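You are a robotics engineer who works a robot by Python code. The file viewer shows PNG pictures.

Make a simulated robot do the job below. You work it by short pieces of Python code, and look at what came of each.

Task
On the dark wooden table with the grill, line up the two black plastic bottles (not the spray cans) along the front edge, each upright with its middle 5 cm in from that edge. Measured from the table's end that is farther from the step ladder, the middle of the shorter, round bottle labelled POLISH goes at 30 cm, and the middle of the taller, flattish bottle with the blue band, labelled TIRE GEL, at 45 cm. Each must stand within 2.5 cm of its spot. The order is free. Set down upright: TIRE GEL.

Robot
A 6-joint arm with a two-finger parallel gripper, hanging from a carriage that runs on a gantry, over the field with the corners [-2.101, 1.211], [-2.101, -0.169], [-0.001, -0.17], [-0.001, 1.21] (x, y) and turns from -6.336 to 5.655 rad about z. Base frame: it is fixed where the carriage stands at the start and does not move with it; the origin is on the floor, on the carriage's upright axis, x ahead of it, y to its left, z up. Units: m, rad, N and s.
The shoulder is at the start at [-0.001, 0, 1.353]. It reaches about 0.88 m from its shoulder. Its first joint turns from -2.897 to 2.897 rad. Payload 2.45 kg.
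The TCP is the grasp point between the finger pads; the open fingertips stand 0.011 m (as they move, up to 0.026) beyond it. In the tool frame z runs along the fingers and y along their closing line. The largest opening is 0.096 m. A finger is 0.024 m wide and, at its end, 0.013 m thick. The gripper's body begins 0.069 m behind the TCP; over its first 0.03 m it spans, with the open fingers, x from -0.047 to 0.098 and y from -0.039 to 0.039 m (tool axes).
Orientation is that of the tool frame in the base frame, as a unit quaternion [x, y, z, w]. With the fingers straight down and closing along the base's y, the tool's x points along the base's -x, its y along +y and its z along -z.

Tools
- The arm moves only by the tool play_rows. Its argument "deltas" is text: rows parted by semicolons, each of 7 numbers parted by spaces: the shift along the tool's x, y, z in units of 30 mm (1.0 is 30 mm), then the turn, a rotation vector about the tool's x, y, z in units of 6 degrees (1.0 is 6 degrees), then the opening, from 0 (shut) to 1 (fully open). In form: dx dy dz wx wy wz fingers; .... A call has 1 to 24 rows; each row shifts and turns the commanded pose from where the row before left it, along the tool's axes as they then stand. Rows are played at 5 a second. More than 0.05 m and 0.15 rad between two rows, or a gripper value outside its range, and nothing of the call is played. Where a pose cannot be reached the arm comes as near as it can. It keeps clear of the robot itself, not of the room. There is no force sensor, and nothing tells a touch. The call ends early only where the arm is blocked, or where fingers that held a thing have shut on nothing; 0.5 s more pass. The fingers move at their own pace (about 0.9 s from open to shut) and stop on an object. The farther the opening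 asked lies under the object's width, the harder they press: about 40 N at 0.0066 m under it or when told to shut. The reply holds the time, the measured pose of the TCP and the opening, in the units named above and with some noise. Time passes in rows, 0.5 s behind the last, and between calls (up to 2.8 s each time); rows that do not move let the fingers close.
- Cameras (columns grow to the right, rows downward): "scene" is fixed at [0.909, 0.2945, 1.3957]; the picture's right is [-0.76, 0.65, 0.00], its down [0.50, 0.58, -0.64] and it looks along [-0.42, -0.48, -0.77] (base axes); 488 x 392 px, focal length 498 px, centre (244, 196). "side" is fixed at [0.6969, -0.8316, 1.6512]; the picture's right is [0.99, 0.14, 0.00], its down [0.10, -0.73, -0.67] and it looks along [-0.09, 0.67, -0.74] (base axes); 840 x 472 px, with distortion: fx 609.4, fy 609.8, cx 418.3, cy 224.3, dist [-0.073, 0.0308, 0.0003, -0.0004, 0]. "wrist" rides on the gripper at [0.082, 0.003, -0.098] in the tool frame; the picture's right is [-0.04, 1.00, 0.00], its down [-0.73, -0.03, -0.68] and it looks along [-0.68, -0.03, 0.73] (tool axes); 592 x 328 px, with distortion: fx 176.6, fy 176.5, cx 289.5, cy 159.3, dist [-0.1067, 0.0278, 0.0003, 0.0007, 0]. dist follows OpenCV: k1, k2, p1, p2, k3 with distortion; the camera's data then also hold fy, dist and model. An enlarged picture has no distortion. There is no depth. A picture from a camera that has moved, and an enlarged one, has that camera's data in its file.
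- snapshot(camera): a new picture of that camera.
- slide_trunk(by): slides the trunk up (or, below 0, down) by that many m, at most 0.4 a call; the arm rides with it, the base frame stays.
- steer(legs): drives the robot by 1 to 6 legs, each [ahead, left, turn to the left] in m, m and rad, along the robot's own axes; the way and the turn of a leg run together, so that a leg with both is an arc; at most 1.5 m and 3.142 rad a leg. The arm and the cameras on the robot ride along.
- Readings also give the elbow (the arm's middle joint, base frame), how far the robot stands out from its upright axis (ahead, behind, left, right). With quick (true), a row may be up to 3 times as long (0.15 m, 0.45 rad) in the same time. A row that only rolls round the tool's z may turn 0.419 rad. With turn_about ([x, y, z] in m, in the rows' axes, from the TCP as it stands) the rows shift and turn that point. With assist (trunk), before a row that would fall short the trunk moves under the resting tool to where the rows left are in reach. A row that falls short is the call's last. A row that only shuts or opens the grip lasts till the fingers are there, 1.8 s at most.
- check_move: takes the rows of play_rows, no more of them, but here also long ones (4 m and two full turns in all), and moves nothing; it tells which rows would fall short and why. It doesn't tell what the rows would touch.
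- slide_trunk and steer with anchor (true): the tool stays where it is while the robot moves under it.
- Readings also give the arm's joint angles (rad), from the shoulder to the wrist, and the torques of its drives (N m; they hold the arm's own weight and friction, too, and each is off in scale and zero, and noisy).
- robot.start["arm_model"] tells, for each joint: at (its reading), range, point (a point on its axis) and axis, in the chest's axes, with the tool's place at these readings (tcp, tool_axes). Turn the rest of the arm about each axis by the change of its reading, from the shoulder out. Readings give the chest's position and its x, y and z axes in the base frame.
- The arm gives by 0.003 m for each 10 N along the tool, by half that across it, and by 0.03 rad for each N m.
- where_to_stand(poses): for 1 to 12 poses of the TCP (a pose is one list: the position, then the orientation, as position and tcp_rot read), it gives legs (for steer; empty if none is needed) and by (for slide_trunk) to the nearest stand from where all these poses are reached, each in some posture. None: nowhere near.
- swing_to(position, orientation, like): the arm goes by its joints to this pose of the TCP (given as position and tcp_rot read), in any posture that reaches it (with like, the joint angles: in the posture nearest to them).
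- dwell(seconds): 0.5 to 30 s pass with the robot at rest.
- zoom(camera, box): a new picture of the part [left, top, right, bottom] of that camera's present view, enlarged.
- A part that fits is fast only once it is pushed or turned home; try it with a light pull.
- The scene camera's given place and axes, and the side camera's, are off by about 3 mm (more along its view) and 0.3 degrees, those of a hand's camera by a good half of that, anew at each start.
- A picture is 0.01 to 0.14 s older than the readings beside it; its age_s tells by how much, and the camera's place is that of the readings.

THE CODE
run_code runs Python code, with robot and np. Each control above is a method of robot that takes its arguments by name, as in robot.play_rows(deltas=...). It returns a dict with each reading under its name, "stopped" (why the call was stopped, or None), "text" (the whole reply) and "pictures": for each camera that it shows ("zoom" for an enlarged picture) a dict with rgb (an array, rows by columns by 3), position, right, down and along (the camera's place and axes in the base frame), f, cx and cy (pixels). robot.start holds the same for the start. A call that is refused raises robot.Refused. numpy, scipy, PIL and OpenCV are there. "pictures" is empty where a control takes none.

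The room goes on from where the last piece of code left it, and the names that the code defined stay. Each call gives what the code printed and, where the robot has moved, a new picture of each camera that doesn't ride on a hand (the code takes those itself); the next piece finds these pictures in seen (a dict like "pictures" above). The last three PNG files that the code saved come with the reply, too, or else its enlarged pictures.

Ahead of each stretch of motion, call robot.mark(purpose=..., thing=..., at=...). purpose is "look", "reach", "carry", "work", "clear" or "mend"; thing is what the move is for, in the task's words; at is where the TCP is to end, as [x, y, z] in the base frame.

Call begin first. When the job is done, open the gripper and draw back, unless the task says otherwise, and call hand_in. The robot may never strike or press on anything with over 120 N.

Request:
begin()

```text
The code runs in /workdir/runs/start0.
time_s: 0.0
position: [0.4565, 0.0332, 0.9125]
tcp_rot: [0.0, 1.0, 0.0, 0.0]
gripper_width: 0.0959
joint angles: [-0.072, 0.389, 0.0, 1.616, 0.0, -2.005, 0.072]
joint torques: [-0.58, 14.53, -0.05, 6.29, 0.13, 0.25, 0.07]
elbow: [0.1639, 0.0145, 1.0416]
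trunk travel left (down, up): [-0.307, 0.295]
robot x, y, heading: [-0.0032, -0.0021, -0.003]
stands out: [0.505, 0.094, 0.11, 0.112]
chest position: [-0.001, -0.0001, 1.3526]
chest axes: [[1.0, 0.0, 0.0], [0.0, 1.0, 0.0], [0.0, 0.0, 1.0]]
at 0 s; pictures: scene, side
```

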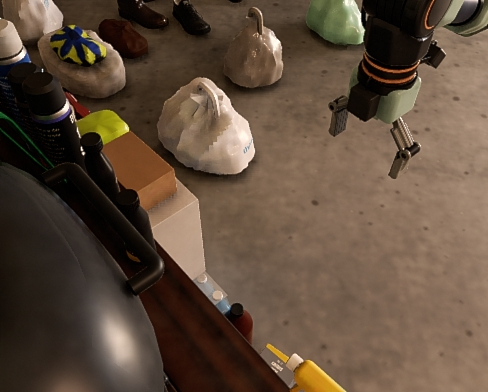

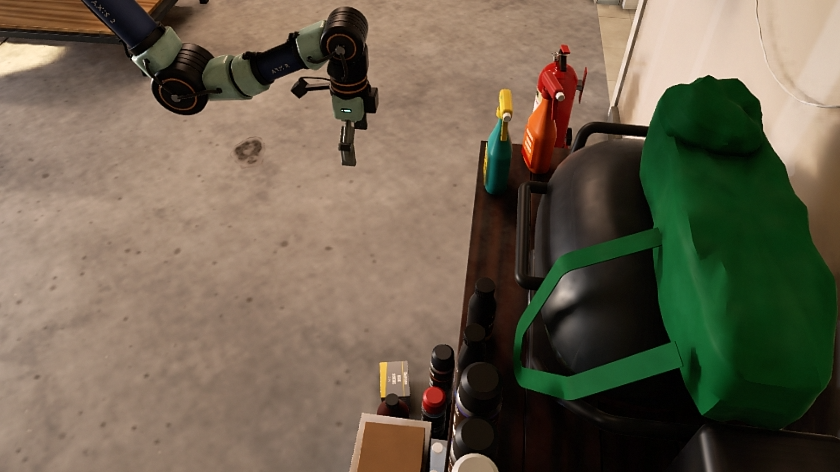

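```python
import json
from PIL import Image
s=robot.start
for k,v in s.items():
    if k!='pictures': print(k,v)
for k,v in s['pictures'].items():
    print(k,{a:b for a,b in v.items() if a!='rgb'})
r=robot.snapshot(camera='wrist')
p=r['pictures']['wrist']; print({a:b for a,b in p.items() if a!='rgb'})
Image.fromarray(p['rgb']).resize((1184,656),Image.LANCZOS).save('w.png')
Image.fromarray(s['pictures']['side']['rgb']).resize((1680,944),Image.LANCZOS).save('side.png')
Image.fromarray(s['pictures']['scene']['rgb']).resize((976,784),Image.LANCZOS).save('scene.png')
```

```text
stopped None
text time_s: 0.0
position: [0.4565, 0.0332, 0.9125]
tcp_rot: [0.0, 1.0, 0.0, 0.0]
gripper_width: 0.0959
joint angles: [-0.072, 0.389, 0.0, 1.616, 0.0, -2.005, 0.072]
joint torques: [-0.58, 14.53, -0.05, 6.29, 0.13, 0.25, 0.07]
elbow: [0.1639, 0.0145, 1.0416]
trunk travel left (down, up): [-0.307, 0.295]
robot x, y, heading: [-0.0032, -0.0021, -0.003]
stands out: [0.505, 0.094, 0.11, 0.112]
chest position: [-0.001, -0.0001, 1.3526]
chest axes: [[1.0, 0.0, 0.0], [0.0, 1.0, 0.0], [0.0, 0.0, 1.0]]
time_s 0.0
position [0.4565, 0.0332, 0.9125]
tcp_rot [0.0, 1.0, 0.0, 0.0]
gripper_width 0.0959
joint angles [-0.072, 0.389, 0.0, 1.616, 0.0, -2.005, 0.072]
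joint torques [-0.58, 14.53, -0.05, 6.29, 0.13, 0.25, 0.07]
elbow [0.1639, 0.0145, 1.0416]
trunk travel left (down, up) [-0.307, 0.295]
robot x, y, heading [-0.0032, -0.0021, -0.003]
stands out [0.505, 0.094, 0.11, 0.112]
chest position [-0.001, -0.0001, 1.3526]
chest axes [[1.0, 0.0, 0.0], [0.0, 1.0, 0.0], [0.0, 0.0, 1.0]]
arm_model {'at': [-0.07103, 0.38921, 0.0, 1.61617, 0.0, -2.00538, 0.07103], 'range': [[-2.86234, 2.86234], [-1.15192, 2.16421], [0.0, 0.0], [0.03491, 2.56563], [-2.86234, 2.86234], [-2.00713, 0.95993], [-3.00197, 3.00197]], 'point': [[0.0, 0.0, 0.1009], [0.0, 0.0, 0.0], [0.0402, 0.0029, -0.0982], [0.1676, 0.0119, -0.3137], [0.271, 0.0193, -0.3058], [0.458, 0.0326, -0.2188], [0.458, 0.0326, -0.2888]], 'axis': [[0.0, 0.0, -1.0], [0.0709, -0.9975, 0.0], [0.0, 0.0, 0.0], [0.0709, -0.9975, 0.0], [0.9048, 0.0643, 0.421], [0.0709, -0.9975, 0.0], [0.0, 0.0, -1.0]], 'slides': [False, False, False, False, False, False, False], 'tcp': [0.458, 0.0326, -0.4404], 'tool_axes': [[-1.0, 0.0, 0.0], [0.0, 1.0, 0.0], [0.0, 0.0, -1.0]]}
scene {'position': array([0.909 , 0.2945, 1.3957]), 'right': array([-0.7558,  0.6548,  0.    ]), 'down': array([ 0.5025,  0.5799, -0.6413]), 'along': array([-0.4199, -0.4846, -0.7673]), 'f': 498.3, 'cx': 244.0, 'cy': 196.0, 'age_s': 0.082}
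wrist {'position': array([0.3755, 0.0364, 1.0116]), 'right': array([ 4.070e-02,  9.992e-01, -4.000e-04]), 'down': array([ 0.7335, -0.0296,  0.6791]), 'along': array([ 0.6785, -0.028 , -0.7341]), 'f': 176.6, 'cx': 289.5, 'cy': 159.3, 'fy': 176.5, 'dist': array([-0.1067,  0.0278,  0.0003,  0.0007,  0.    ]), 'model': 'radial', 'age_s': 0.032}
side {'position': array([ 0.6969, -0.8316,  1.6512]), 'right': array([0.9901, 0.1404, 0.    ]), 'down': array([ 0.1037, -0.7315, -0.6739]), 'along': array([-0.0946,  0.6673, -0.7388]), 'f': 609.4, 'cx': 418.3, 'cy': 224.3, 'fy': 609.8, 'dist': array([-0.073 ,  0.0308,  0.0003, -0.0004,  0.    ]), 'model': 'radial', 'age_s': 0.099}
{'position': array([0.3755, 0.0364, 1.0116]), 'right': array([ 4.070e-02,  9.992e-01, -4.000e-04]), 'down': array([ 0.7335, -0.0296,  0.6791]), 'along': array([ 0.6785, -0.028 , -0.7341]), 'f': 176.6, 'cx': 289.5, 'cy': 159.3, 'fy': 176.5, 'dist': array([-0.1067,  0.0278,  0.0003,  0.0007,  0.    ]), 'model': 'radial', 'age_s': 0.032}
at 0 s; pictures: w.png, side.png, scene.png
```

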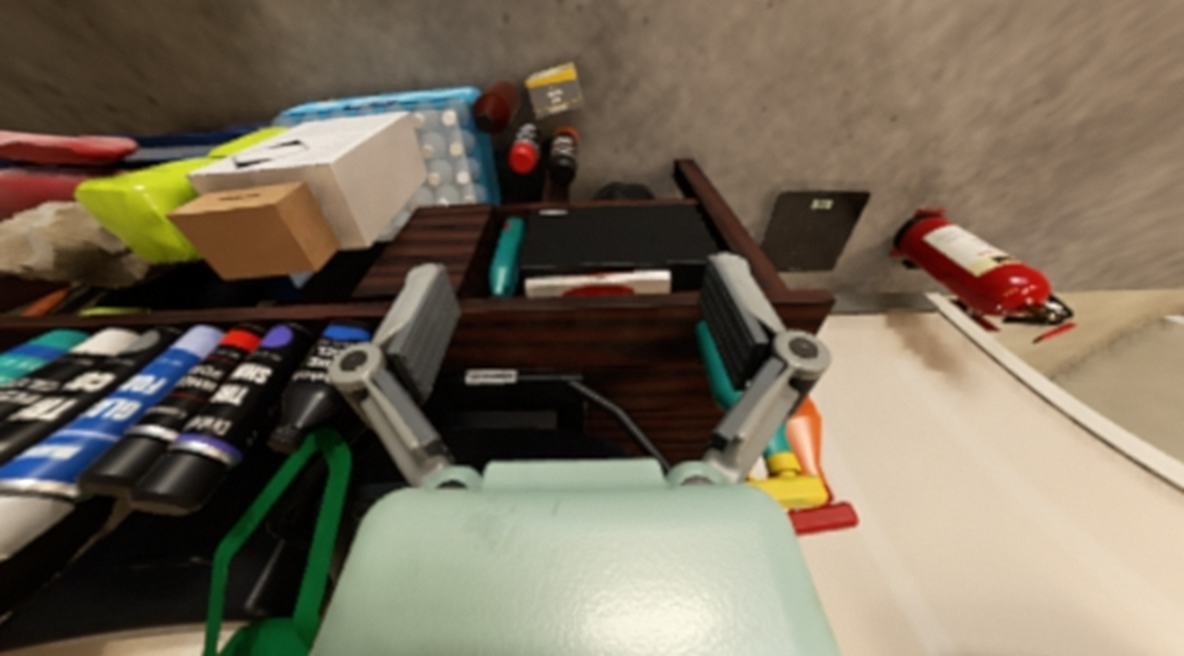

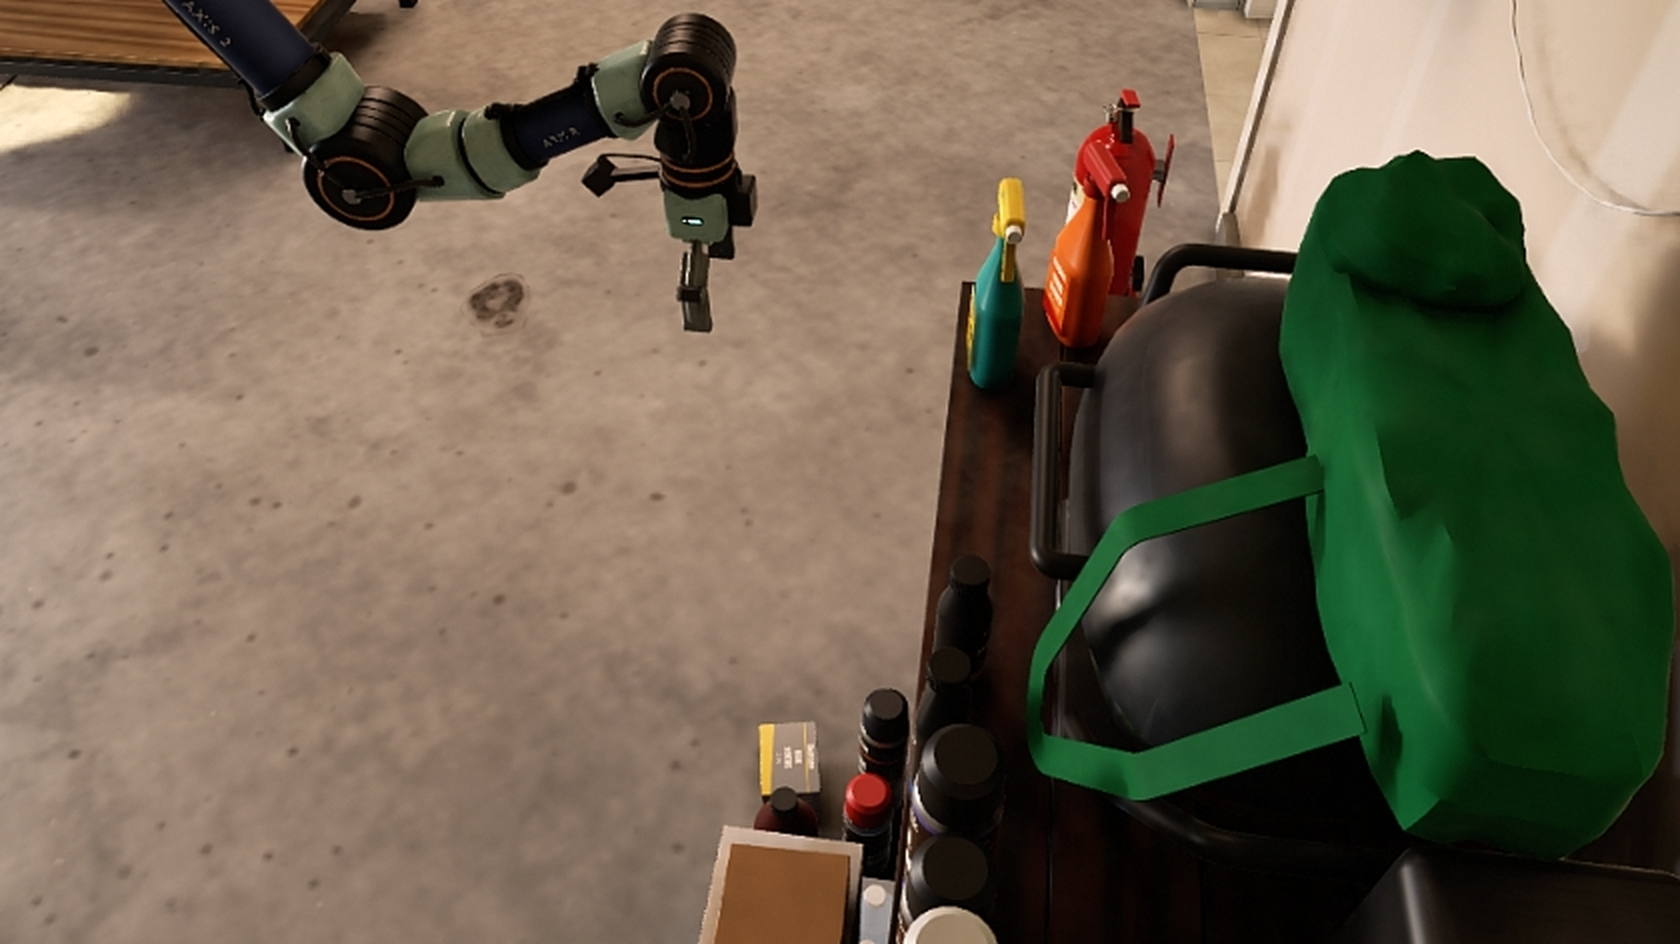

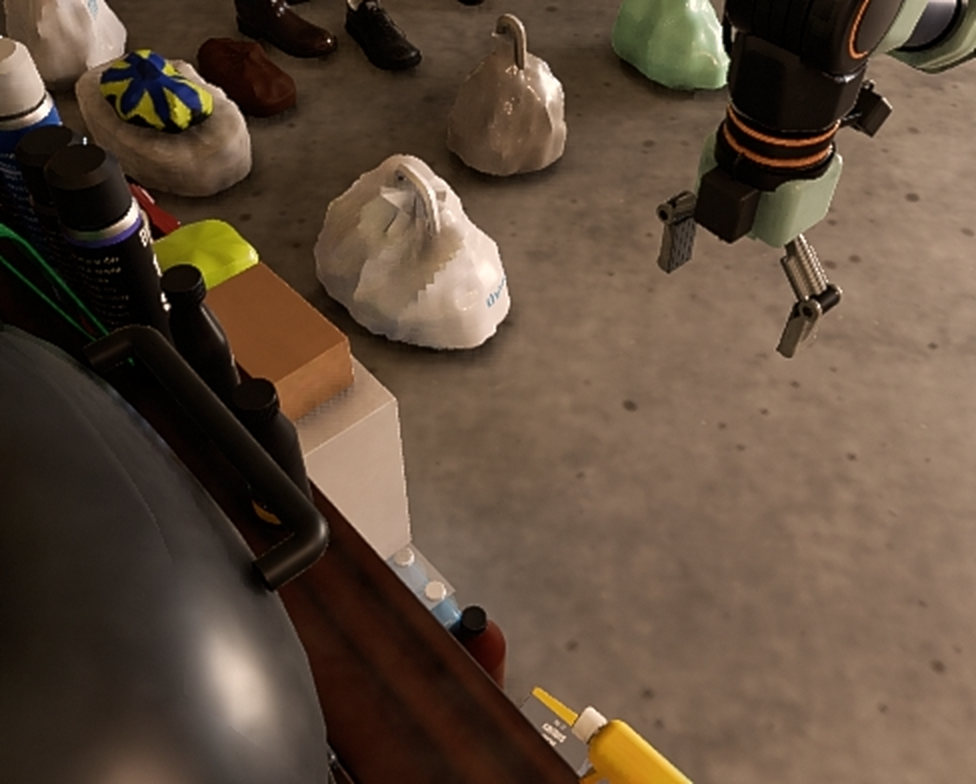

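```python
import cv2
def Z(cam,box,name,gamma=0.6):
    r=robot.zoom(camera=cam,box=box); p=r['pictures']['zoom']
    im=(255*(p['rgb']/255.)**gamma).astype(np.uint8)
    Image.fromarray(im).save(name)
    print(name,p['rgb'].shape,{a:b for a,b in p.items() if a!='rgb'})
    return p
z1=Z('side',[420,260,560,400],'z1.png')
z2=Z('scene',[50,110,190,280],'z2.png')
z3=Z('wrist',[100,130,240,250],'z3.png')
```

```text
z1.png (475, 840, 3) {'position': array([ 0.6969, -0.8316,  1.6512]), 'right': array([0.9901, 0.1404, 0.    ]), 'down': array([ 0.1037, -0.7315, -0.6739]), 'along': array([-0.0946,  0.6673, -0.7388]), 'f': 2043.4, 'cx': 177.1, 'cy': -119.9, 'age_s': 0.099}
z2.png (392, 488, 3) {'position': array([0.909 , 0.2945, 1.3957]), 'right': array([-0.7558,  0.6548,  0.    ]), 'down': array([ 0.5025,  0.5799, -0.6413]), 'along': array([-0.4199, -0.4846, -0.7673]), 'f': 1149.0, 'cx': 529.9, 'cy': 198.3, 'age_s': 0.082}
z3.png (328, 592, 3) {'position': array([0.3755, 0.0364, 1.0116]), 'right': array([ 4.070e-02,  9.992e-01, -4.000e-04]), 'down': array([ 0.7335, -0.0296,  0.6791]), 'along': array([ 0.6785, -0.028 , -0.7341]), 'f': 433.6, 'cx': 617.1, 'cy': 79.9, 'age_s': 0.032}
at 0 s; pictures: z1.png, z2.png, z3.png
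```

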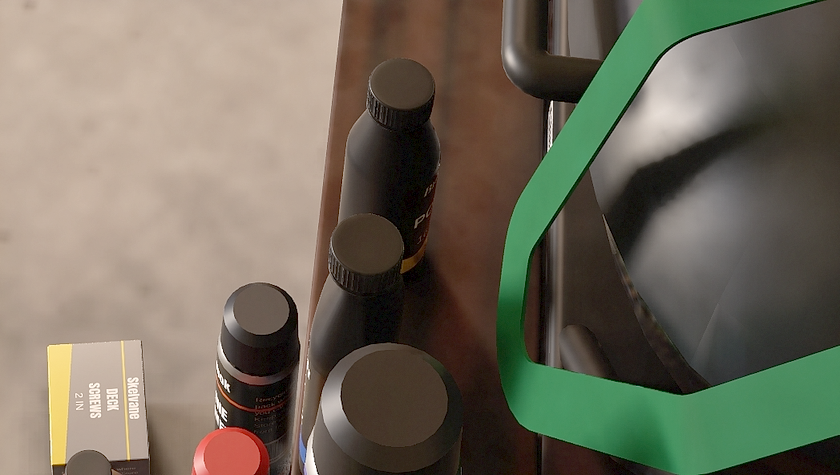

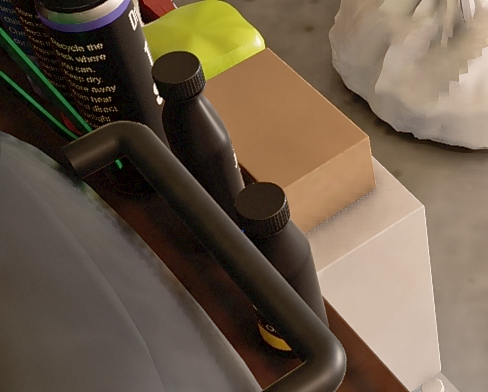

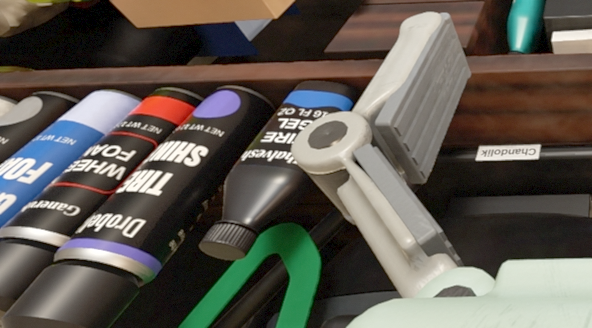

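```python
def ray(p,u,v):
    f=p['f']; fy=p.get('fy',f)
    if 'dist' in p and p['dist'] is not None:
        K=np.array([[f,0,p['cx']],[0,fy,p['cy']],[0,0,1.]])
        x,y=cv2.undistortPointsIter(np.array([[[u,v]]],float),K,np.array(p['dist'],float),None,None,(3,100,1e-9))[0,0]
    else:
        x=(u-p['cx'])/f; y=(v-p['cy'])/fy
    d=x*np.array(p['right'])+y*np.array(p['down'])+np.array(p['along'])
    return np.array(p['position'],float),d/np.linalg.norm(d)
def tri(*rays):
    A=np.zeros((3,3));b=np.zeros(3)
    for o,d in rays:
        M=np.eye(3)-np.outer(d,d);A+=M;b+=M@o
    X=np.linalg.solve(A,b)
    return X,[float(np.round(np.linalg.norm(np.cross(X-o,d)),4)) for o,d in rays]
def onz(r,z):
    o,d=r; return o+d*(z-o[2])/d[2]
def proj(p,X):
    X=np.atleast_2d(X)-np.array(p['position'])
    x=X@p['right']/(X@p['along']); y=X@p['down']/(X@p['along'])
    if 'dist' in p and p['dist'] is not None:
        k1,k2,p1,p2,k3=p['dist']; r2=x*x+y*y
        g=1+k1*r2+k2*r2**2+k3*r2**3
        x,y=x*g+2*p1*x*y+p2*(r2+2*x*x), y*g+p1*(r2+2*y*y)+2*p2*x*y
    return np.c_[p['f']*x+p['cx'],p.get('fy',p['f'])*y+p['cy']]
np.set_printoptions(precision=4,suppress=True)
print('polish cap',tri(ray(z1,402,84),ray(z2,261,201)))
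print('gel cap',tri(ray(z1,367,243),ray(z2,176,67)))
print('gel cap',tri(ray(z1,367,243),ray(z2,176,67),ray(z3,221,249)))
z4=Z('side',[460,110,560,210],'z4.png')
z5=Z('wrist',[350,110,450,190],'z5.png')
z6=Z('scene',[130,220,330,392],'z6.png')
```

```text
polish cap (array([ 0.7233, -0.193 ,  0.8068]), [0.0005, 0.0005])
gel cap (array([ 0.7122, -0.3103,  0.838 ]), [0.0003, 0.0003])
gel cap (array([ 0.7126, -0.3103,  0.8396]), [0.0011, 0.0012, 0.0014])
z4.png (475, 840, 3) {'position': array([ 0.6969, -0.8316,  1.6512]), 'right': array([0.9901, 0.1404, 0.    ]), 'down': array([ 0.1037, -0.7315, -0.6739]), 'along': array([-0.0946,  0.6673, -0.7388]), 'f': 2870.3, 'cx': -14.3, 'cy': 541.6, 'age_s': 0.099}
z5.png (328, 592, 3) {'position': array([0.3755, 0.0364, 1.0116]), 'right': array([ 0.0407,  0.9992, -0.0004]), 'down': array([ 0.7335, -0.0296,  0.6791]), 'along': array([ 0.6785, -0.028 , -0.7341]), 'f': 666.0, 'cx': -148.6, 'cy': 202.6, 'age_s': 0.032}
z6.png (392, 488, 3) {'position': array([0.909 , 0.2945, 1.3957]), 'right': array([-0.7558,  0.6548,  0.    ]), 'down': array([ 0.5025,  0.5799, -0.6413]), 'along': array([-0.4199, -0.4846, -0.7673]), 'f': 1135.6, 'cx': 275.9, 'cy': -54.7, 'age_s': 0.082}
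at 0 s; pictures: z4.png, z5.png, z6.png
```

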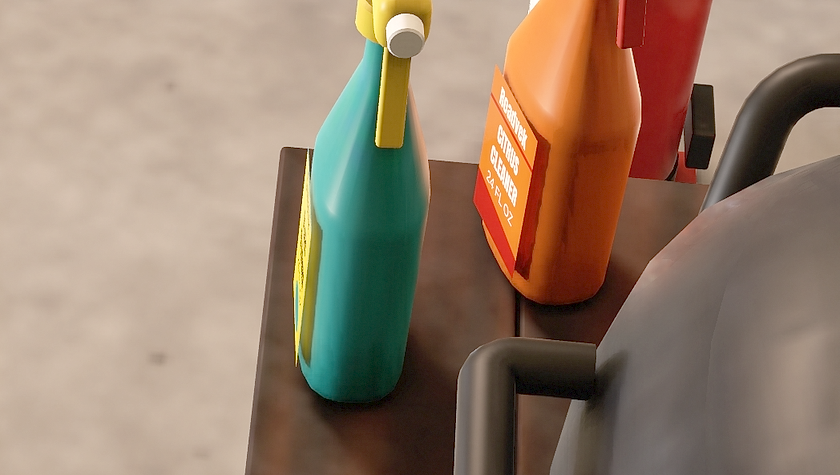

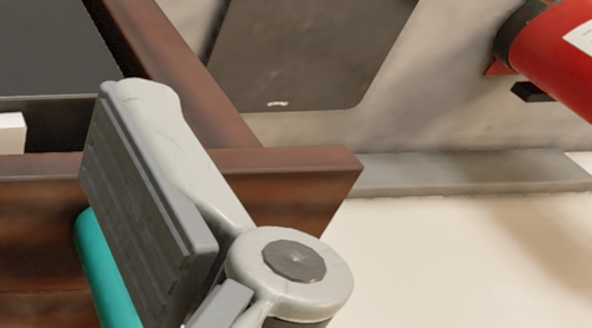

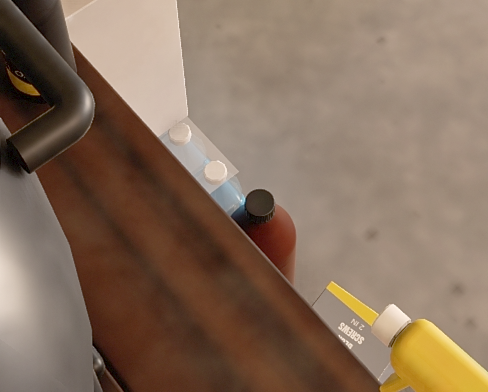

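```python
C,e=tri(ray(z4,282,148),ray(z5,363,168)); print('corner',C,e)
def plane(p,a,b):
    o,d1=ray(p,*a);_,d2=ray(p,*b);n=np.cross(d1,d2);n/=np.linalg.norm(n);return n,n@o
def rp(r,pl):
    o,d=r;n,c=pl;return o+d*(c-n@o)/(n@d)
pl=plane(z6,(74,46),(378,384))
for p,uv in [(z4,(280,155)),(z4,(245,470)),(z1,(342,2)),(z1,(311,290))]:
    print(rp(ray(p,*uv),pl))
pl2=plane(z3,(0,72),(590,55))
for p,uv in [(z4,(280,155)),(z4,(245,470)),(z1,(342,2)),(z1,(311,290))]:
    print('lower edge?',rp(ray(p,*uv),pl2))
for z in (0.62,0.63,0.64,0.65):
    print(z,onz(ray(z4,282,148),z),onz(ray(z4,478,165),z),onz(ray(z4,705,186),z))
z7=Z('side',[490,150,690,420],'z7.png')
z8=Z('wrist',[160,120,400,250],'z8.png')
z9=Z('scene',[0,0,200,330],'z9.png')
```

```text
corner [0.687  0.3793 0.6528] [0.0019, 0.0019]
[0.6857 0.4125 0.6179]
[0.6859 0.1616 0.6242]
[0.6857 0.0032 0.6271]
[ 0.6865 -0.2155  0.6348]
lower edge? [0.6858 0.3923 0.6346]
lower edge? [0.686  0.1526 0.6335]
lower edge? [ 0.6858 -0.0018  0.6332]
lower edge? [ 0.6865 -0.2135  0.6315]
0.62 [0.6864 0.4161 0.62  ] [0.7946 0.4168 0.62  ] [0.9183 0.4164 0.62  ]
0.63 [0.6865 0.404  0.63  ] [0.7936 0.4047 0.63  ] [0.9161 0.4043 0.63  ]
0.64 [0.6866 0.3919 0.64  ] [0.7927 0.3926 0.64  ] [0.914  0.3922 0.64  ]
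0.65 [0.6867 0.3798 0.65  ] [0.7917 0.3805 0.65  ] [0.9118 0.3801 0.65  ]
z7.png (475, 840, 3) {'position': array([ 0.6969, -0.8316,  1.6512]), 'right': array([0.9901, 0.1404, 0.    ]), 'down': array([ 0.1037, -0.7315, -0.6739]), 'along': array([-0.0946,  0.6673, -0.7388]), 'f': 1051.8, 'cx': 118.6, 'cy': 130.1, 'age_s': 0.099}
z8.png (328, 592, 3) {'position': array([0.3755, 0.0364, 1.0116]), 'right': array([ 0.0407,  0.9992, -0.0004]), 'down': array([ 0.7335, -0.0296,  0.6791]), 'along': array([ 0.6785, -0.028 , -0.7341]), 'f': 405.0, 'cx': 321.8, 'cy': 99.5, 'age_s': 0.032}
z9.png (392, 488, 3) {'position': array([0.909 , 0.2945, 1.3957]), 'right': array([-0.7558,  0.6548,  0.    ]), 'down': array([ 0.5025,  0.5799, -0.6413]), 'along': array([-0.4199, -0.4846, -0.7673]), 'f': 591.9, 'cx': 289.8, 'cy': 232.8, 'age_s': 0.082}
at 0 s; pictures: z7.png, z8.png, z9.png
```

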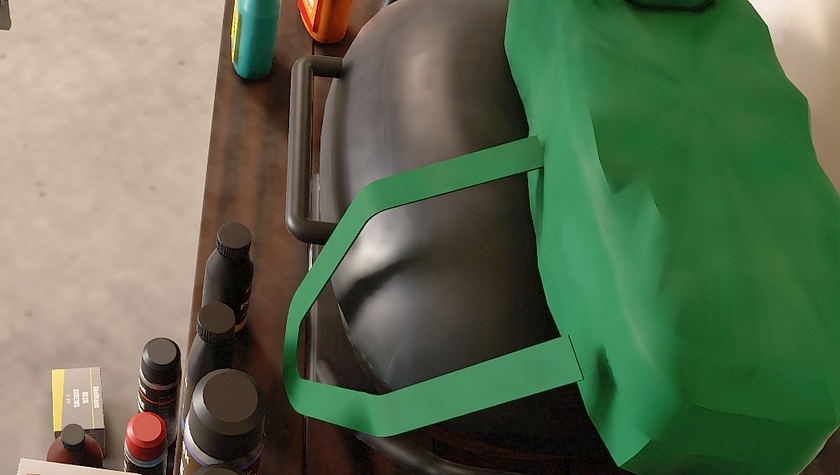

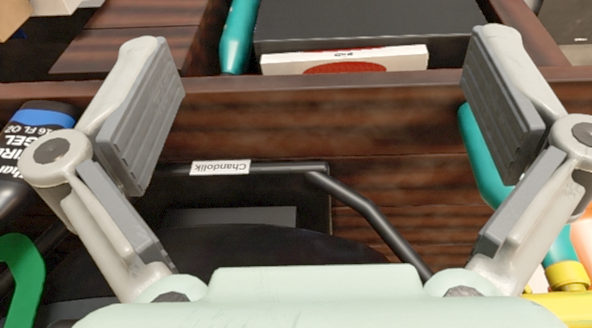

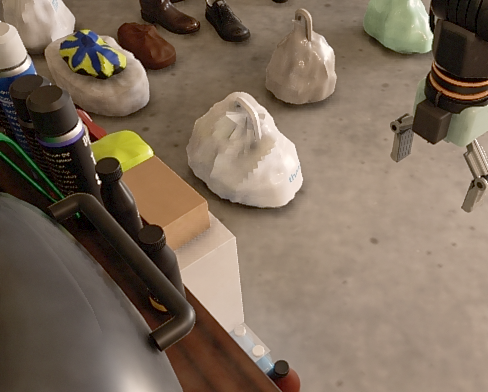

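```python
print('handle corner -y',tri(ray(z7,297,229),ray(z9,81,203)))
print('handle corner +y',tri(ray(z7,303,68),ray(z9,183,317)))
print('can1 top',tri(ray(z1,395,395),ray(z9,45,98)))
print('can2 top',tri(ray(s['pictures']['side'],475,434),ray(z9,26,86)))
za=Z('wrist',[0,0,200,328],'za.png',0.5)
zb=Z('side',[440,300,540,472],'zb.png',0.45)
zc=Z('wrist',[125,150,195,230],'zc.png',0.5)
```

```text
handle corner -y (array([ 0.78  , -0.2312,  0.8765]), [0.0029, 0.0029])
handle corner +y (array([ 0.7793, -0.019 ,  0.8779]), [0.0018, 0.0018])
can1 top (array([ 0.7293, -0.4184,  0.8966]), [0.0016, 0.0016])
can2 top (array([ 0.7278, -0.492 ,  0.8756]), [0.0036, 0.0036])
za.png (328, 592, 3) {'position': array([0.3755, 0.0364, 1.0116]), 'right': array([ 0.0407,  0.9992, -0.0004]), 'down': array([ 0.7335, -0.0296,  0.6791]), 'along': array([ 0.6785, -0.028 , -0.7341]), 'f': 159.6, 'cx': 462.8, 'cy': 159.5, 'age_s': 0.032}
zb.png (475, 840, 3) {'position': array([ 0.6969, -0.8316,  1.6512]), 'right': array([0.9901, 0.1404, 0.    ]), 'down': array([ 0.1037, -0.7315, -0.6739]), 'along': array([-0.0946,  0.6673, -0.7388]), 'f': 1649.3, 'cx': 223.4, 'cy': -205.0, 'age_s': 0.099}
zc.png (328, 592, 3) {'position': array([0.3755, 0.0364, 1.0116]), 'right': array([ 0.0407,  0.9992, -0.0004]), 'down': array([ 0.7335, -0.0296,  0.6791]), 'along': array([ 0.6785, -0.028 , -0.7341]), 'f': 659.6, 'cx': 816.5, 'cy': 37.9, 'age_s': 0.032}
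at 0 s; pictures: za.png, zb.png, zc.png
```

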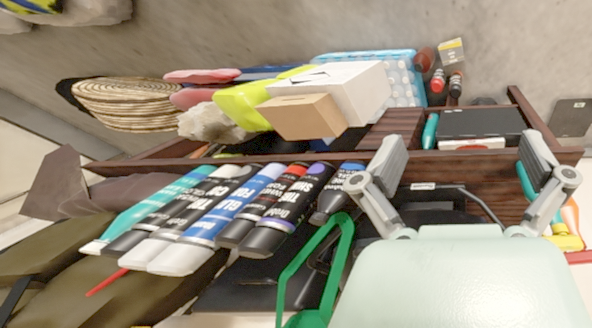

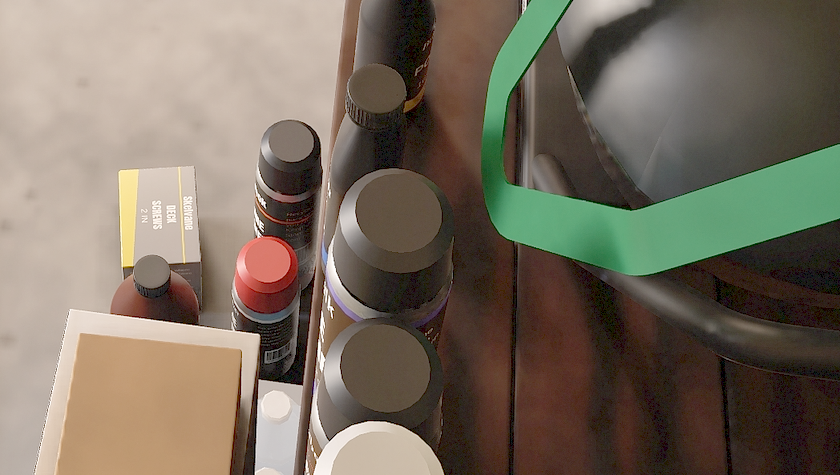

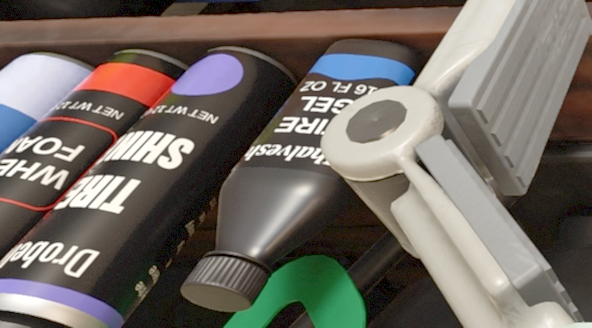

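```python
zd=Z('wrist',[0,60,80,328],'zd.png',0.7)
ze=Z('wrist',[440,60,592,328],'ze.png',0.9)
zf=Z('side',[0,0,300,120],'zf.png',0.7)
print(onz(ray(za,75,166),0.65))
```

```text
zd.png (328, 592, 3) {'position': array([0.3755, 0.0364, 1.0116]), 'right': array([ 0.0407,  0.9992, -0.0004]), 'down': array([ 0.7335, -0.0296,  0.6791]), 'along': array([ 0.6785, -0.028 , -0.7341]), 'f': 196.6, 'cx': 570.3, 'cy': 123.3, 'age_s': 0.032}
ze.png (328, 592, 3) {'position': array([0.3755, 0.0364, 1.0116]), 'right': array([ 0.0407,  0.9992, -0.0004]), 'down': array([ 0.7335, -0.0296,  0.6791]), 'along': array([ 0.6785, -0.028 , -0.7341]), 'f': 195.0, 'cx': 31.3, 'cy': 121.2, 'age_s': 0.032}
zf.png (475, 840, 3) {'position': array([ 0.6969, -0.8316,  1.6512]), 'right': array([0.9901, 0.1404, 0.    ]), 'down': array([ 0.1037, -0.7315, -0.6739]), 'along': array([-0.0946,  0.6673, -0.7388]), 'f': 1630.0, 'cx': 1157.7, 'cy': 687.7, 'age_s': 0.099}
[ 0.6879 -1.223   0.65  ]
at 0 s; pictures: zd.png, ze.png, zf.png
```

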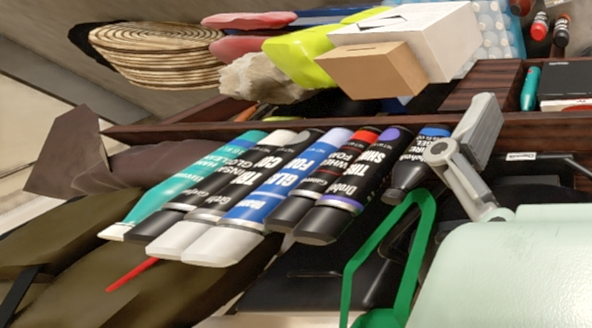

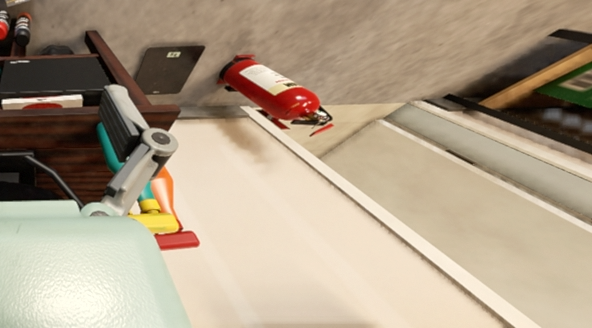

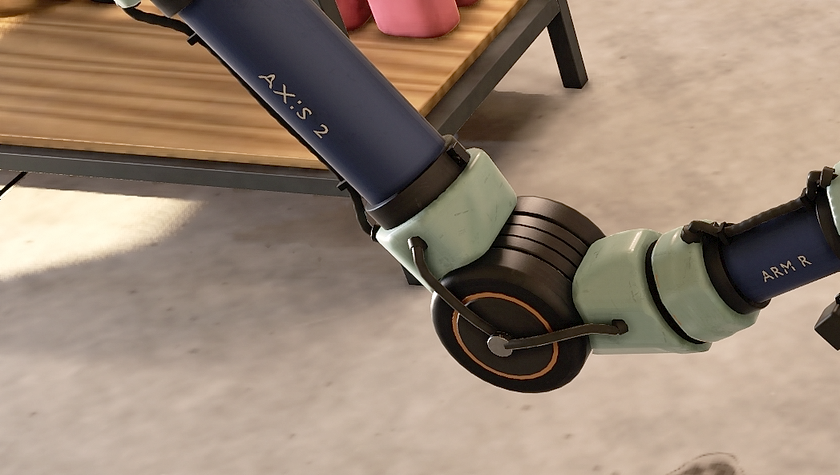

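```python
for uv in [(250,133),(285,131),(310,130),(337,129),(366,128),(398,127),(435,126)]:
    print('can base',onz(ray(zd,*uv),0.65))
S=s['pictures']['side'];SC=s['pictures']['scene'];W0=s['pictures']['wrist']
print('brown box',tri(ray(zb,80,334),ray(z2,368,137)))
print('white box',tri(ray(zb,70,310),ray(z2,425,207)))
from scipy.spatial.transform import Rotation as Rot, Slerp
def ori(th,yaw=0):
    th=np.radians(th)
    z=np.array([np.sin(th),0,-np.cos(th)]);y=np.array([0,1.,0]);x=np.cross(y,z)
    return Rot.from_euler('z',yaw,degrees=True)*Rot.from_matrix(np.c_[x,y,z])
for th in (55,60,65,70):
    q=list(ori(th).as_quat())
    P=[[0.723,-0.193,0.735],[0.738,0.08,0.735],[0.712,-0.31,0.745],[0.738,-0.07,0.745]]
    print(th,robot.where_to_stand(poses=[p+q for p in P])['text'])
zg=Z('wrist',[540,70,592,170],'zg.png',0.6)
zh=Z('wrist',[0,0,110,90],'zh.png',0.6)
zi=Z('side',[560,0,700,80],'zi.png',0.8)
```

```text
can base [ 0.7105 -0.8198  0.65  ]
can base [ 0.707  -0.7202  0.65  ]
can base [ 0.7061 -0.6517  0.65  ]
can base [ 0.7055 -0.5788  0.65  ]
can base [ 0.705  -0.5014  0.65  ]
can base [ 0.7048 -0.4171  0.65  ]
can base [ 0.7052 -0.321   0.65  ]
brown box (array([ 0.5353, -0.3721,  0.5916]), [0.0006, 0.0006])
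white box (array([ 0.5125, -0.3218,  0.5144]), [0.0004, 0.0004])
55 legs: [[0.0, -0.075, 0.0]]
by: -0.3
60 legs: [[0.0, -0.075, 0.0]]
by: -0.3
65 legs: [[0.0, -0.075, 0.0]]
by: -0.3
70 legs: [[0.0, -0.075, 0.0]]
by: -0.3
zg.png (328, 592, 3) {'position': array([0.3755, 0.0364, 1.0116]), 'right': array([ 0.0407,  0.9992, -0.0004]), 'down': array([ 0.7335, -0.0296,  0.6791]), 'along': array([ 0.6785, -0.028 , -0.7341]), 'f': 530.2, 'cx': -591.5, 'cy': 292.9, 'age_s': 0.032}
zh.png (328, 592, 3) {'position': array([0.3755, 0.0364, 1.0116]), 'right': array([ 0.0407,  0.9992, -0.0004]), 'down': array([ 0.7335, -0.0296,  0.6791]), 'along': array([ 0.6785, -0.028 , -0.7341]), 'f': 559.5, 'cx': 1099.1, 'cy': 561.8, 'age_s': 0.032}
zi.png (475, 840, 3) {'position': array([ 0.6969, -0.8316,  1.6512]), 'right': array([0.9901, 0.1404, 0.    ]), 'down': array([ 0.1037, -0.7315, -0.6739]), 'along': array([-0.0946,  0.6673, -0.7388]), 'f': 3436.6, 'cx': -796.5, 'cy': 1294.5, 'age_s': 0.099}
at 0 s; pictures: scene, side, zg.png, zh.png, zi.png
```

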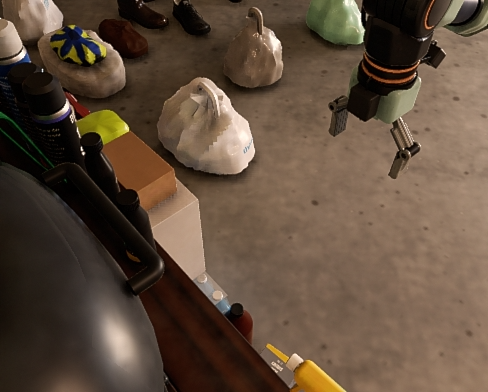

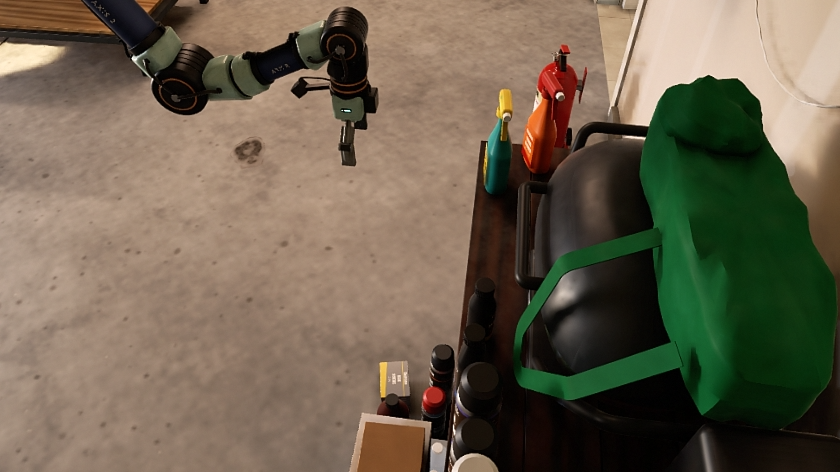

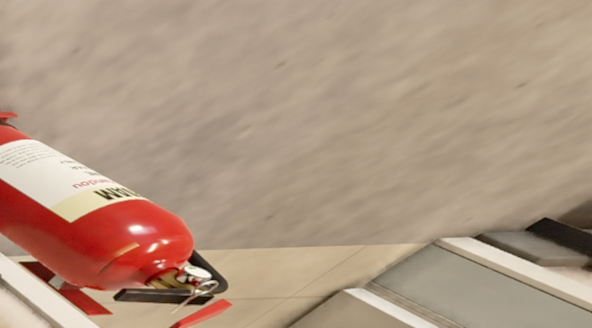

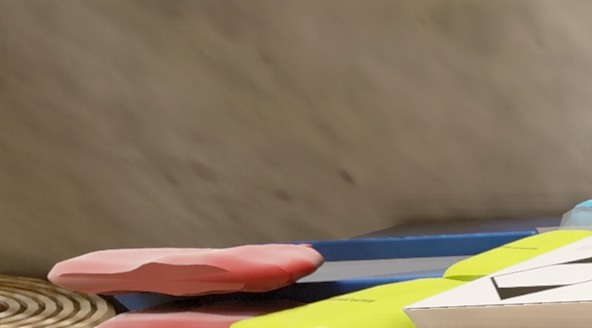

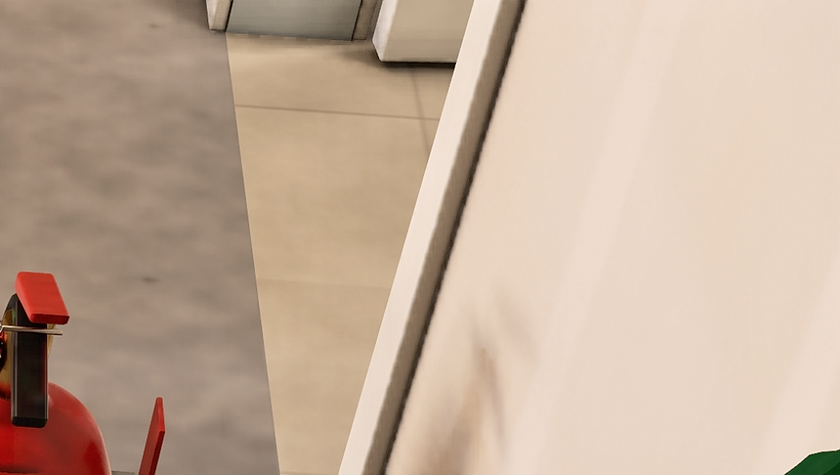

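```python
zj=Z('wrist',[0,50,150,100],'zj.png',0.55)
zk=Z('wrist',[55,55,135,90],'zk.png',0.5)
zl=Z('scene',[40,60,140,150],'zl.png',0.55)
for z in (0,0.2,0.4): print(onz(ray(zh,400,270),z),onz(ray(zh,130,300),z))
```

```text
zj.png (328, 592, 3) {'position': array([0.3755, 0.0364, 1.0116]), 'right': array([ 0.0407,  0.9992, -0.0004]), 'down': array([ 0.7335, -0.0296,  0.6791]), 'along': array([ 0.6785, -0.028 , -0.7341]), 'f': 661.6, 'cx': 1155.8, 'cy': 510.6, 'age_s': 0.032}
zk.png (328, 592, 3) {'position': array([0.3755, 0.0364, 1.0116]), 'right': array([ 0.0407,  0.9992, -0.0004]), 'down': array([ 0.7335, -0.0296,  0.6791]), 'along': array([ 0.6785, -0.028 , -0.7341]), 'f': 1142.9, 'cx': 1685.8, 'cy': 787.0, 'age_s': 0.032}
zl.png (392, 488, 3) {'position': array([0.909 , 0.2945, 1.3957]), 'right': array([-0.7558,  0.6548,  0.    ]), 'down': array([ 0.5025,  0.5799, -0.6413]), 'along': array([-0.4199, -0.4846, -0.7673]), 'f': 2170.3, 'cx': 914.8, 'cy': 592.4, 'age_s': 0.082}
[ 0.6034 -1.1364  0.    ] [ 0.6303 -1.6428  0.    ]
[ 0.5584 -0.9045  0.2   ] [ 0.5799 -1.3108  0.2   ]
[ 0.5133 -0.6726  0.4   ] [ 0.5296 -0.9788  0.4   ]
at 0 s; pictures: zj.png, zk.png, zl.png
```

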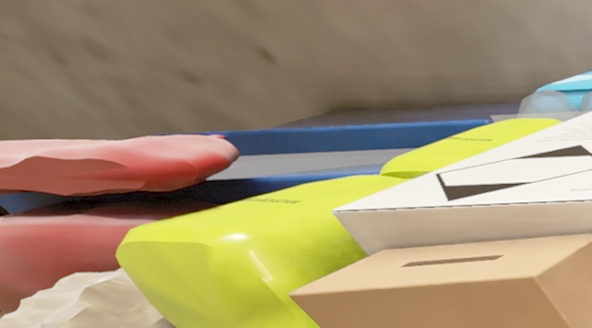

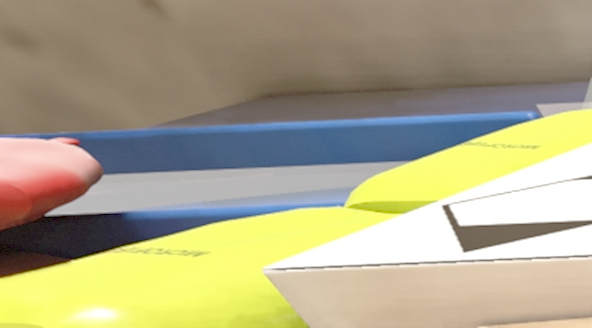

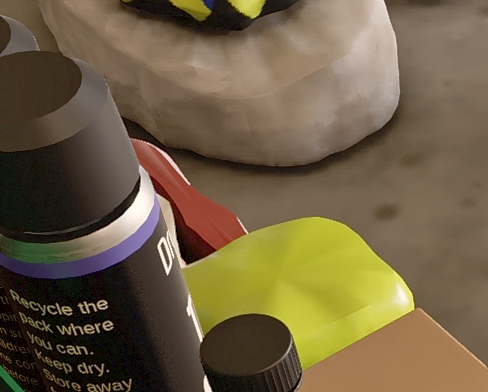

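```python
zm=Z('scene',[140,0,340,100],'zm.png',0.55)
zn=Z('scene',[0,0,160,100],'zn.png',0.55)
from scipy.optimize import least_squares
am=s['arm_model']
def fk(q,all=False):
    T=np.eye(4);pts=[]
    for i in range(7):
        a=np.array(am['axis'][i]);p=np.array(am['point'][i])
        pts.append((T@np.r_[p,1])[:3])
        if np.linalg.norm(a)<.5: continue
        R=Rot.from_rotvec(a/np.linalg.norm(a)*(q[i]-am['at'][i])).as_matrix()
        M=np.eye(4);M[:3,:3]=R;M[:3,3]=p-R@p;T=T@M
    P=(T@np.r_[am['tcp'],1])[:3];R=T[:3,:3]@np.array(am['tool_axes']).T
    return (P,R,pts) if all else (P,R)
idx=[0,1,3,4,5,6];rg=np.array(am['range'])
def ik(P,R,chest,q0=None):
    q0=np.array(am['at'] if q0 is None else q0,float)
    def f(x):
        q=np.zeros(7);q[idx]=x;p,r=fk(q)
        return np.r_[p+chest-P,0.2*(Rot.from_matrix(r)*R.inv()).as_rotvec()]
    o=least_squares(f,np.clip(q0[idx],rg[idx,0]+1e-3,rg[idx,1]-1e-3),bounds=(rg[idx,0],rg[idx,1]))
    q=np.zeros(7);q[idx]=o.x;return q,np.linalg.norm(o.fun)
for th in (50,60):
  for cy,dz in [(0,-0.28),(-0.085,-0.2),(-0.085,-0.28)]:
    print(th,cy,dz)
    for p in P+[[0.62,-0.31,0.79],[0.62,0.08,0.79]]:
        q,e=ik(np.array(p),ori(th),np.array([-0.001,cy,1.3526+dz]));print('  ',p,q,round(e,4),fk(q,True)[2][3]+[0,cy,1.3526+dz])
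```

```text
zm.png (392, 488, 3) {'position': array([0.909 , 0.2945, 1.3957]), 'right': array([-0.7558,  0.6548,  0.    ]), 'down': array([ 0.5025,  0.5799, -0.6413]), 'along': array([-0.4199, -0.4846, -0.7673]), 'f': 1215.8, 'cx': 253.8, 'cy': 478.2, 'age_s': 0.082}
zn.png (392, 488, 3) {'position': array([0.909 , 0.2945, 1.3957]), 'right': array([-0.7558,  0.6548,  0.    ]), 'down': array([ 0.5025,  0.5799, -0.6413]), 'along': array([-0.4199, -0.4846, -0.7673]), 'f': 1519.7, 'cx': 744.2, 'cy': 597.8, 'age_s': 0.082}
50 0 -0.28
   [0.723, -0.193, 0.735] [ 0.3351  0.81    0.      0.954   0.3164 -0.944  -0.4099] 0.0 [ 0.2658 -0.0926  0.8549]
   [0.738, 0.08, 0.735] [-0.1396  0.762   0.      1.0455 -0.132  -0.9438  0.1678] 0.0 [0.2681 0.0376 0.8416]
   [0.712, -0.31, 0.745] [ 0.5186  1.021   0.      0.567   0.526  -0.8578 -0.7145] 0.0 [ 0.2787 -0.1591  0.9187]
   [0.738, -0.07, 0.745] [ 0.1224  0.7621  0.      1.0782  0.1133 -0.9743 -0.1427] 0.0 [ 0.2687 -0.0331  0.8417]
   [0.62, -0.31, 0.79] [ 0.602   0.7138  0.      1.3214  0.4684 -1.2906 -0.5549] 0.0 [ 0.2137 -0.1469  0.8289]
   [0.62, 0.08, 0.79] [-0.1754  0.4791  0.      1.7503 -0.1369 -1.3662  0.1415] 0.0 [0.1925 0.0341 0.7752]
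50 -0.085 -0.2
   [0.723, -0.193, 0.735] [ 0.1925  0.7174  0.      0.867   0.2208 -0.7331 -0.2899] 0.0 [ 0.2554 -0.1348  0.9098]
   [0.738, 0.08, 0.735] [-0.2821  0.8837  0.      0.5465 -0.3804 -0.6118  0.5006] 0.0 [ 0.285  -0.0024  0.9562]
   [0.712, -0.31, 0.745] [ 0.3927  0.8339  0.      0.6783  0.4544 -0.7315 -0.6089] 0.0 [ 0.2648 -0.1947  0.9417]
   [0.738, -0.07, 0.745] [-0.0263  0.7351  0.      0.8669 -0.0302 -0.7297  0.0395] 0.0 [ 0.2643 -0.0781  0.9144]
   [0.62, -0.31, 0.79] [ 0.4626  0.5152  0.      1.4055  0.387  -1.1334 -0.4812] 0.0 [ 0.1844 -0.177   0.8625]
   [0.62, 0.08, 0.79] [-0.3505  0.4468  0.      1.5191 -0.2935 -1.1411  0.3561] 0.0 [ 0.1745 -0.0212  0.8491]
50 -0.085 -0.28
   [0.723, -0.193, 0.735] [ 0.1925  0.7245  0.      1.1158  0.1769 -0.9841 -0.2233] 0.0 [ 0.2571 -0.1351  0.8317]
   [0.738, 0.08, 0.735] [-0.2821  0.835   0.      0.9058 -0.2742 -0.9066  0.3559] 0.0 [ 0.2755 -0.0052  0.862 ]
   [0.712, -0.31, 0.745] [ 0.3927  0.8182  0.      0.971   0.3592 -0.9864 -0.4645] 0.0 [ 0.2617 -0.1934  0.8572]
   [0.738, -0.07, 0.745] [-0.0263  0.7473  0.      1.1063 -0.0242 -0.9812  0.0304] 0.0 [ 0.2672 -0.078   0.8377]
   [0.62, -0.31, 0.79] [ 0.4626  0.594   0.      1.5448  0.3592 -1.3367 -0.3971] 0.0 [ 0.2043 -0.1869  0.7996]
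   [0.62, 0.08, 0.79] [-0.3505  0.5335  0.      1.6543 -0.2727 -1.3542  0.2909] 0.0 [ 0.1985 -0.0124  0.7863]
60 0 -0.28
   [0.723, -0.193, 0.735] [ 0.348   0.7176  0.      1.0248  0.4374 -0.7716 -0.5028] 0.0 [ 0.2446 -0.0888  0.8298]
   [0.738, 0.08, 0.735] [-0.1452  0.6686  0.      1.1146 -0.185  -0.7491  0.2092] 0.0 [0.2454 0.0359 0.8174]
   [0.712, -0.31, 0.745] [ 0.5367  0.9075  0.      0.6928  0.7039 -0.7537 -0.8434] 0.0 [ 0.259  -0.1541  0.8833]
   [0.738, -0.07, 0.745] [ 0.1273  0.6677  0.      1.1491  0.1572 -0.7793 -0.1761] 0.0 [ 0.2458 -0.0315  0.8172]
   [0.62, -0.31, 0.79] [ 0.6257  0.6287  0.      1.3705  0.5969 -1.1254 -0.6315] 0.0 [ 0.1926 -0.1392  0.8077]
   [0.62, 0.08, 0.79] [-0.1843  0.382   0.      1.7945 -0.1753 -1.1426  0.1664] 0.0 [0.163  0.0304 0.7577]
60 -0.085 -0.2
   [0.723, -0.193, 0.735] [ 0.2003  0.6373  0.      0.909   0.3454 -0.5341 -0.4015] 0.0 [ 0.2351 -0.1328  0.8898]
   [0.738, 0.08, 0.735] [-0.2929  0.7881  0.      0.6277 -0.5993 -0.4592  0.6992] 0.0 [ 0.2649 -0.0051  0.9288]
   [0.712, -0.31, 0.745] [ 0.4076  0.7495  0.      0.7354  0.674  -0.5826 -0.8009] 0.0 [ 0.2459 -0.1912  0.9183]
   [0.738, -0.07, 0.745] [-0.0274  0.6504  0.      0.9183 -0.0475 -0.5221  0.0549] 0.0 [ 0.2433 -0.0784  0.8929]
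   [0.62, -0.31, 0.79] [ 0.483   0.4376  0.      1.428   0.5208 -0.9415 -0.582 ] 0.0 [ 0.162  -0.17    0.8474]
   [0.62, 0.08, 0.79] [-0.3671  0.3658  0.      1.5408 -0.3983 -0.9293  0.4367] 0.0 [ 0.15   -0.0274  0.8351]
60 -0.085 -0.28
   [0.723, -0.193, 0.735] [ 0.2003  0.6337  0.      1.1774  0.2456 -0.7879 -0.2761] 0.0 [ 0.2342 -0.1326  0.8089]
   [0.738, 0.08, 0.735] [-0.2929  0.7391  0.      0.9847 -0.383  -0.7329  0.4406] 0.0 [ 0.2541 -0.0084  0.8355]
   [0.712, -0.31, 0.745] [ 0.4076  0.7262  0.      1.0415  0.4886 -0.8205 -0.5604] 0.0 [ 0.2408 -0.189   0.8321]
   [0.738, -0.07, 0.745] [-0.0274  0.653   0.      1.1756 -0.0336 -0.7819  0.0376] 0.0 [ 0.2439 -0.0783  0.8136]
   [0.62, -0.31, 0.79] [ 0.483   0.5045  0.      1.5902  0.4577 -1.144  -0.4576] 0.0 [ 0.1798 -0.1793  0.7803]
   [0.62, 0.08, 0.79] [-0.3671  0.4404  0.      1.6988 -0.3481 -1.146   0.3384] 0.0 [ 0.1716 -0.019   0.7679]
at 0 s; pictures: zm.png, zn.png
```

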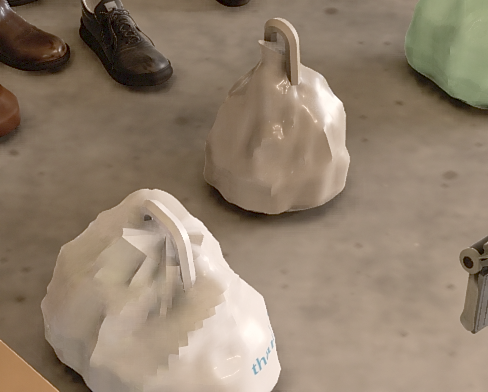

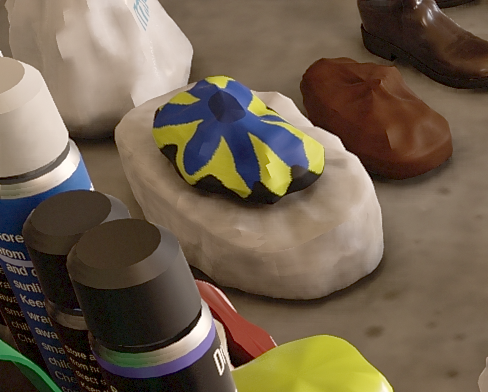

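```python
state={'r':s}
def pose(r=None):
    r=r or state['r'];return np.array(r['position'],float),Rot.from_quat(r['tcp_rot'])
def rows_from(poses,start=None):
    p,R=start or pose();out=[]
    for P_,R_,g in poses:
        d=R.inv().apply(P_-p);w=(R.inv()*R_).as_rotvec()
        assert np.linalg.norm(d)<0.0495 and np.linalg.norm(w)<0.149,(d,w)
        out.append(' '.join('%.4f'%v for v in [*(d/0.03),*(np.degrees(w)/6),g]));p,R=P_,R_
    return '; '.join(out)
def sm(t): return 3*t*t-2*t**3
def line(P1,R1,g0,g1,n):
    p,R=pose();sl=Slerp([0,1],Rot.concatenate([R,R1]))
    return [(p+(np.array(P1)-p)*sm(t),sl(sm(t)),g0+(g1-g0)*sm(t)) for t in np.arange(1,n+1)/n]
def play(poses):
    r=robot.play_rows(deltas=rows_from(poses));state['r']=r;print(r['text']);return r
def wrist(name,g=0.6):
    r=robot.snapshot(camera='wrist');p=r['pictures']['wrist']
    Image.fromarray((255*(p['rgb']/255.)**g).astype(np.uint8)).resize((1184,656),Image.LANCZOS).save(name);return p
R60=ori(60);ax=R60.apply([0,0,1])
Gp=np.array([0.723,-0.193,0.735]);pre=Gp-0.095*ax
robot.mark(purpose='reach',thing='black bottle labelled POLISH',at=[float(v) for v in Gp])
r=robot.slide_trunk(by=-0.28);state['r']=r;print(r['text'])
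W1=wrist('w1.png')
path=line(pre,R60,1,0.85,13)
c=robot.check_move(deltas=rows_from(path));print(c['text'])
```

```text
time_s: 3.9
position: [0.4568, 0.0319, 0.6327]
tcp_rot: [0.0, 1.0, 0.0, 0.0]
gripper_width: 0.0959
joint angles: [-0.072, 0.389, 0.0, 1.616, 0.0, -2.005, 0.072]
joint torques: [-0.63, 13.45, 0.06, 6.19, 0.1, 0.27, 0.06]
elbow: [0.1648, 0.0135, 0.7586]
trunk travel left (down, up): [-0.027, 0.575]
robot x, y, heading: [-0.0032, -0.0021, -0.003]
stands out: [0.505, 0.094, 0.11, 0.112]
chest position: [-0.0, -0.0001, 1.0726]
chest axes: [[1.0, 0.0, 0.0001], [0.0, 1.0, 0.0], [-0.0001, 0.0, 1.0]]
every row is in reach
at 4 s; pictures: scene, side, w1.png
```

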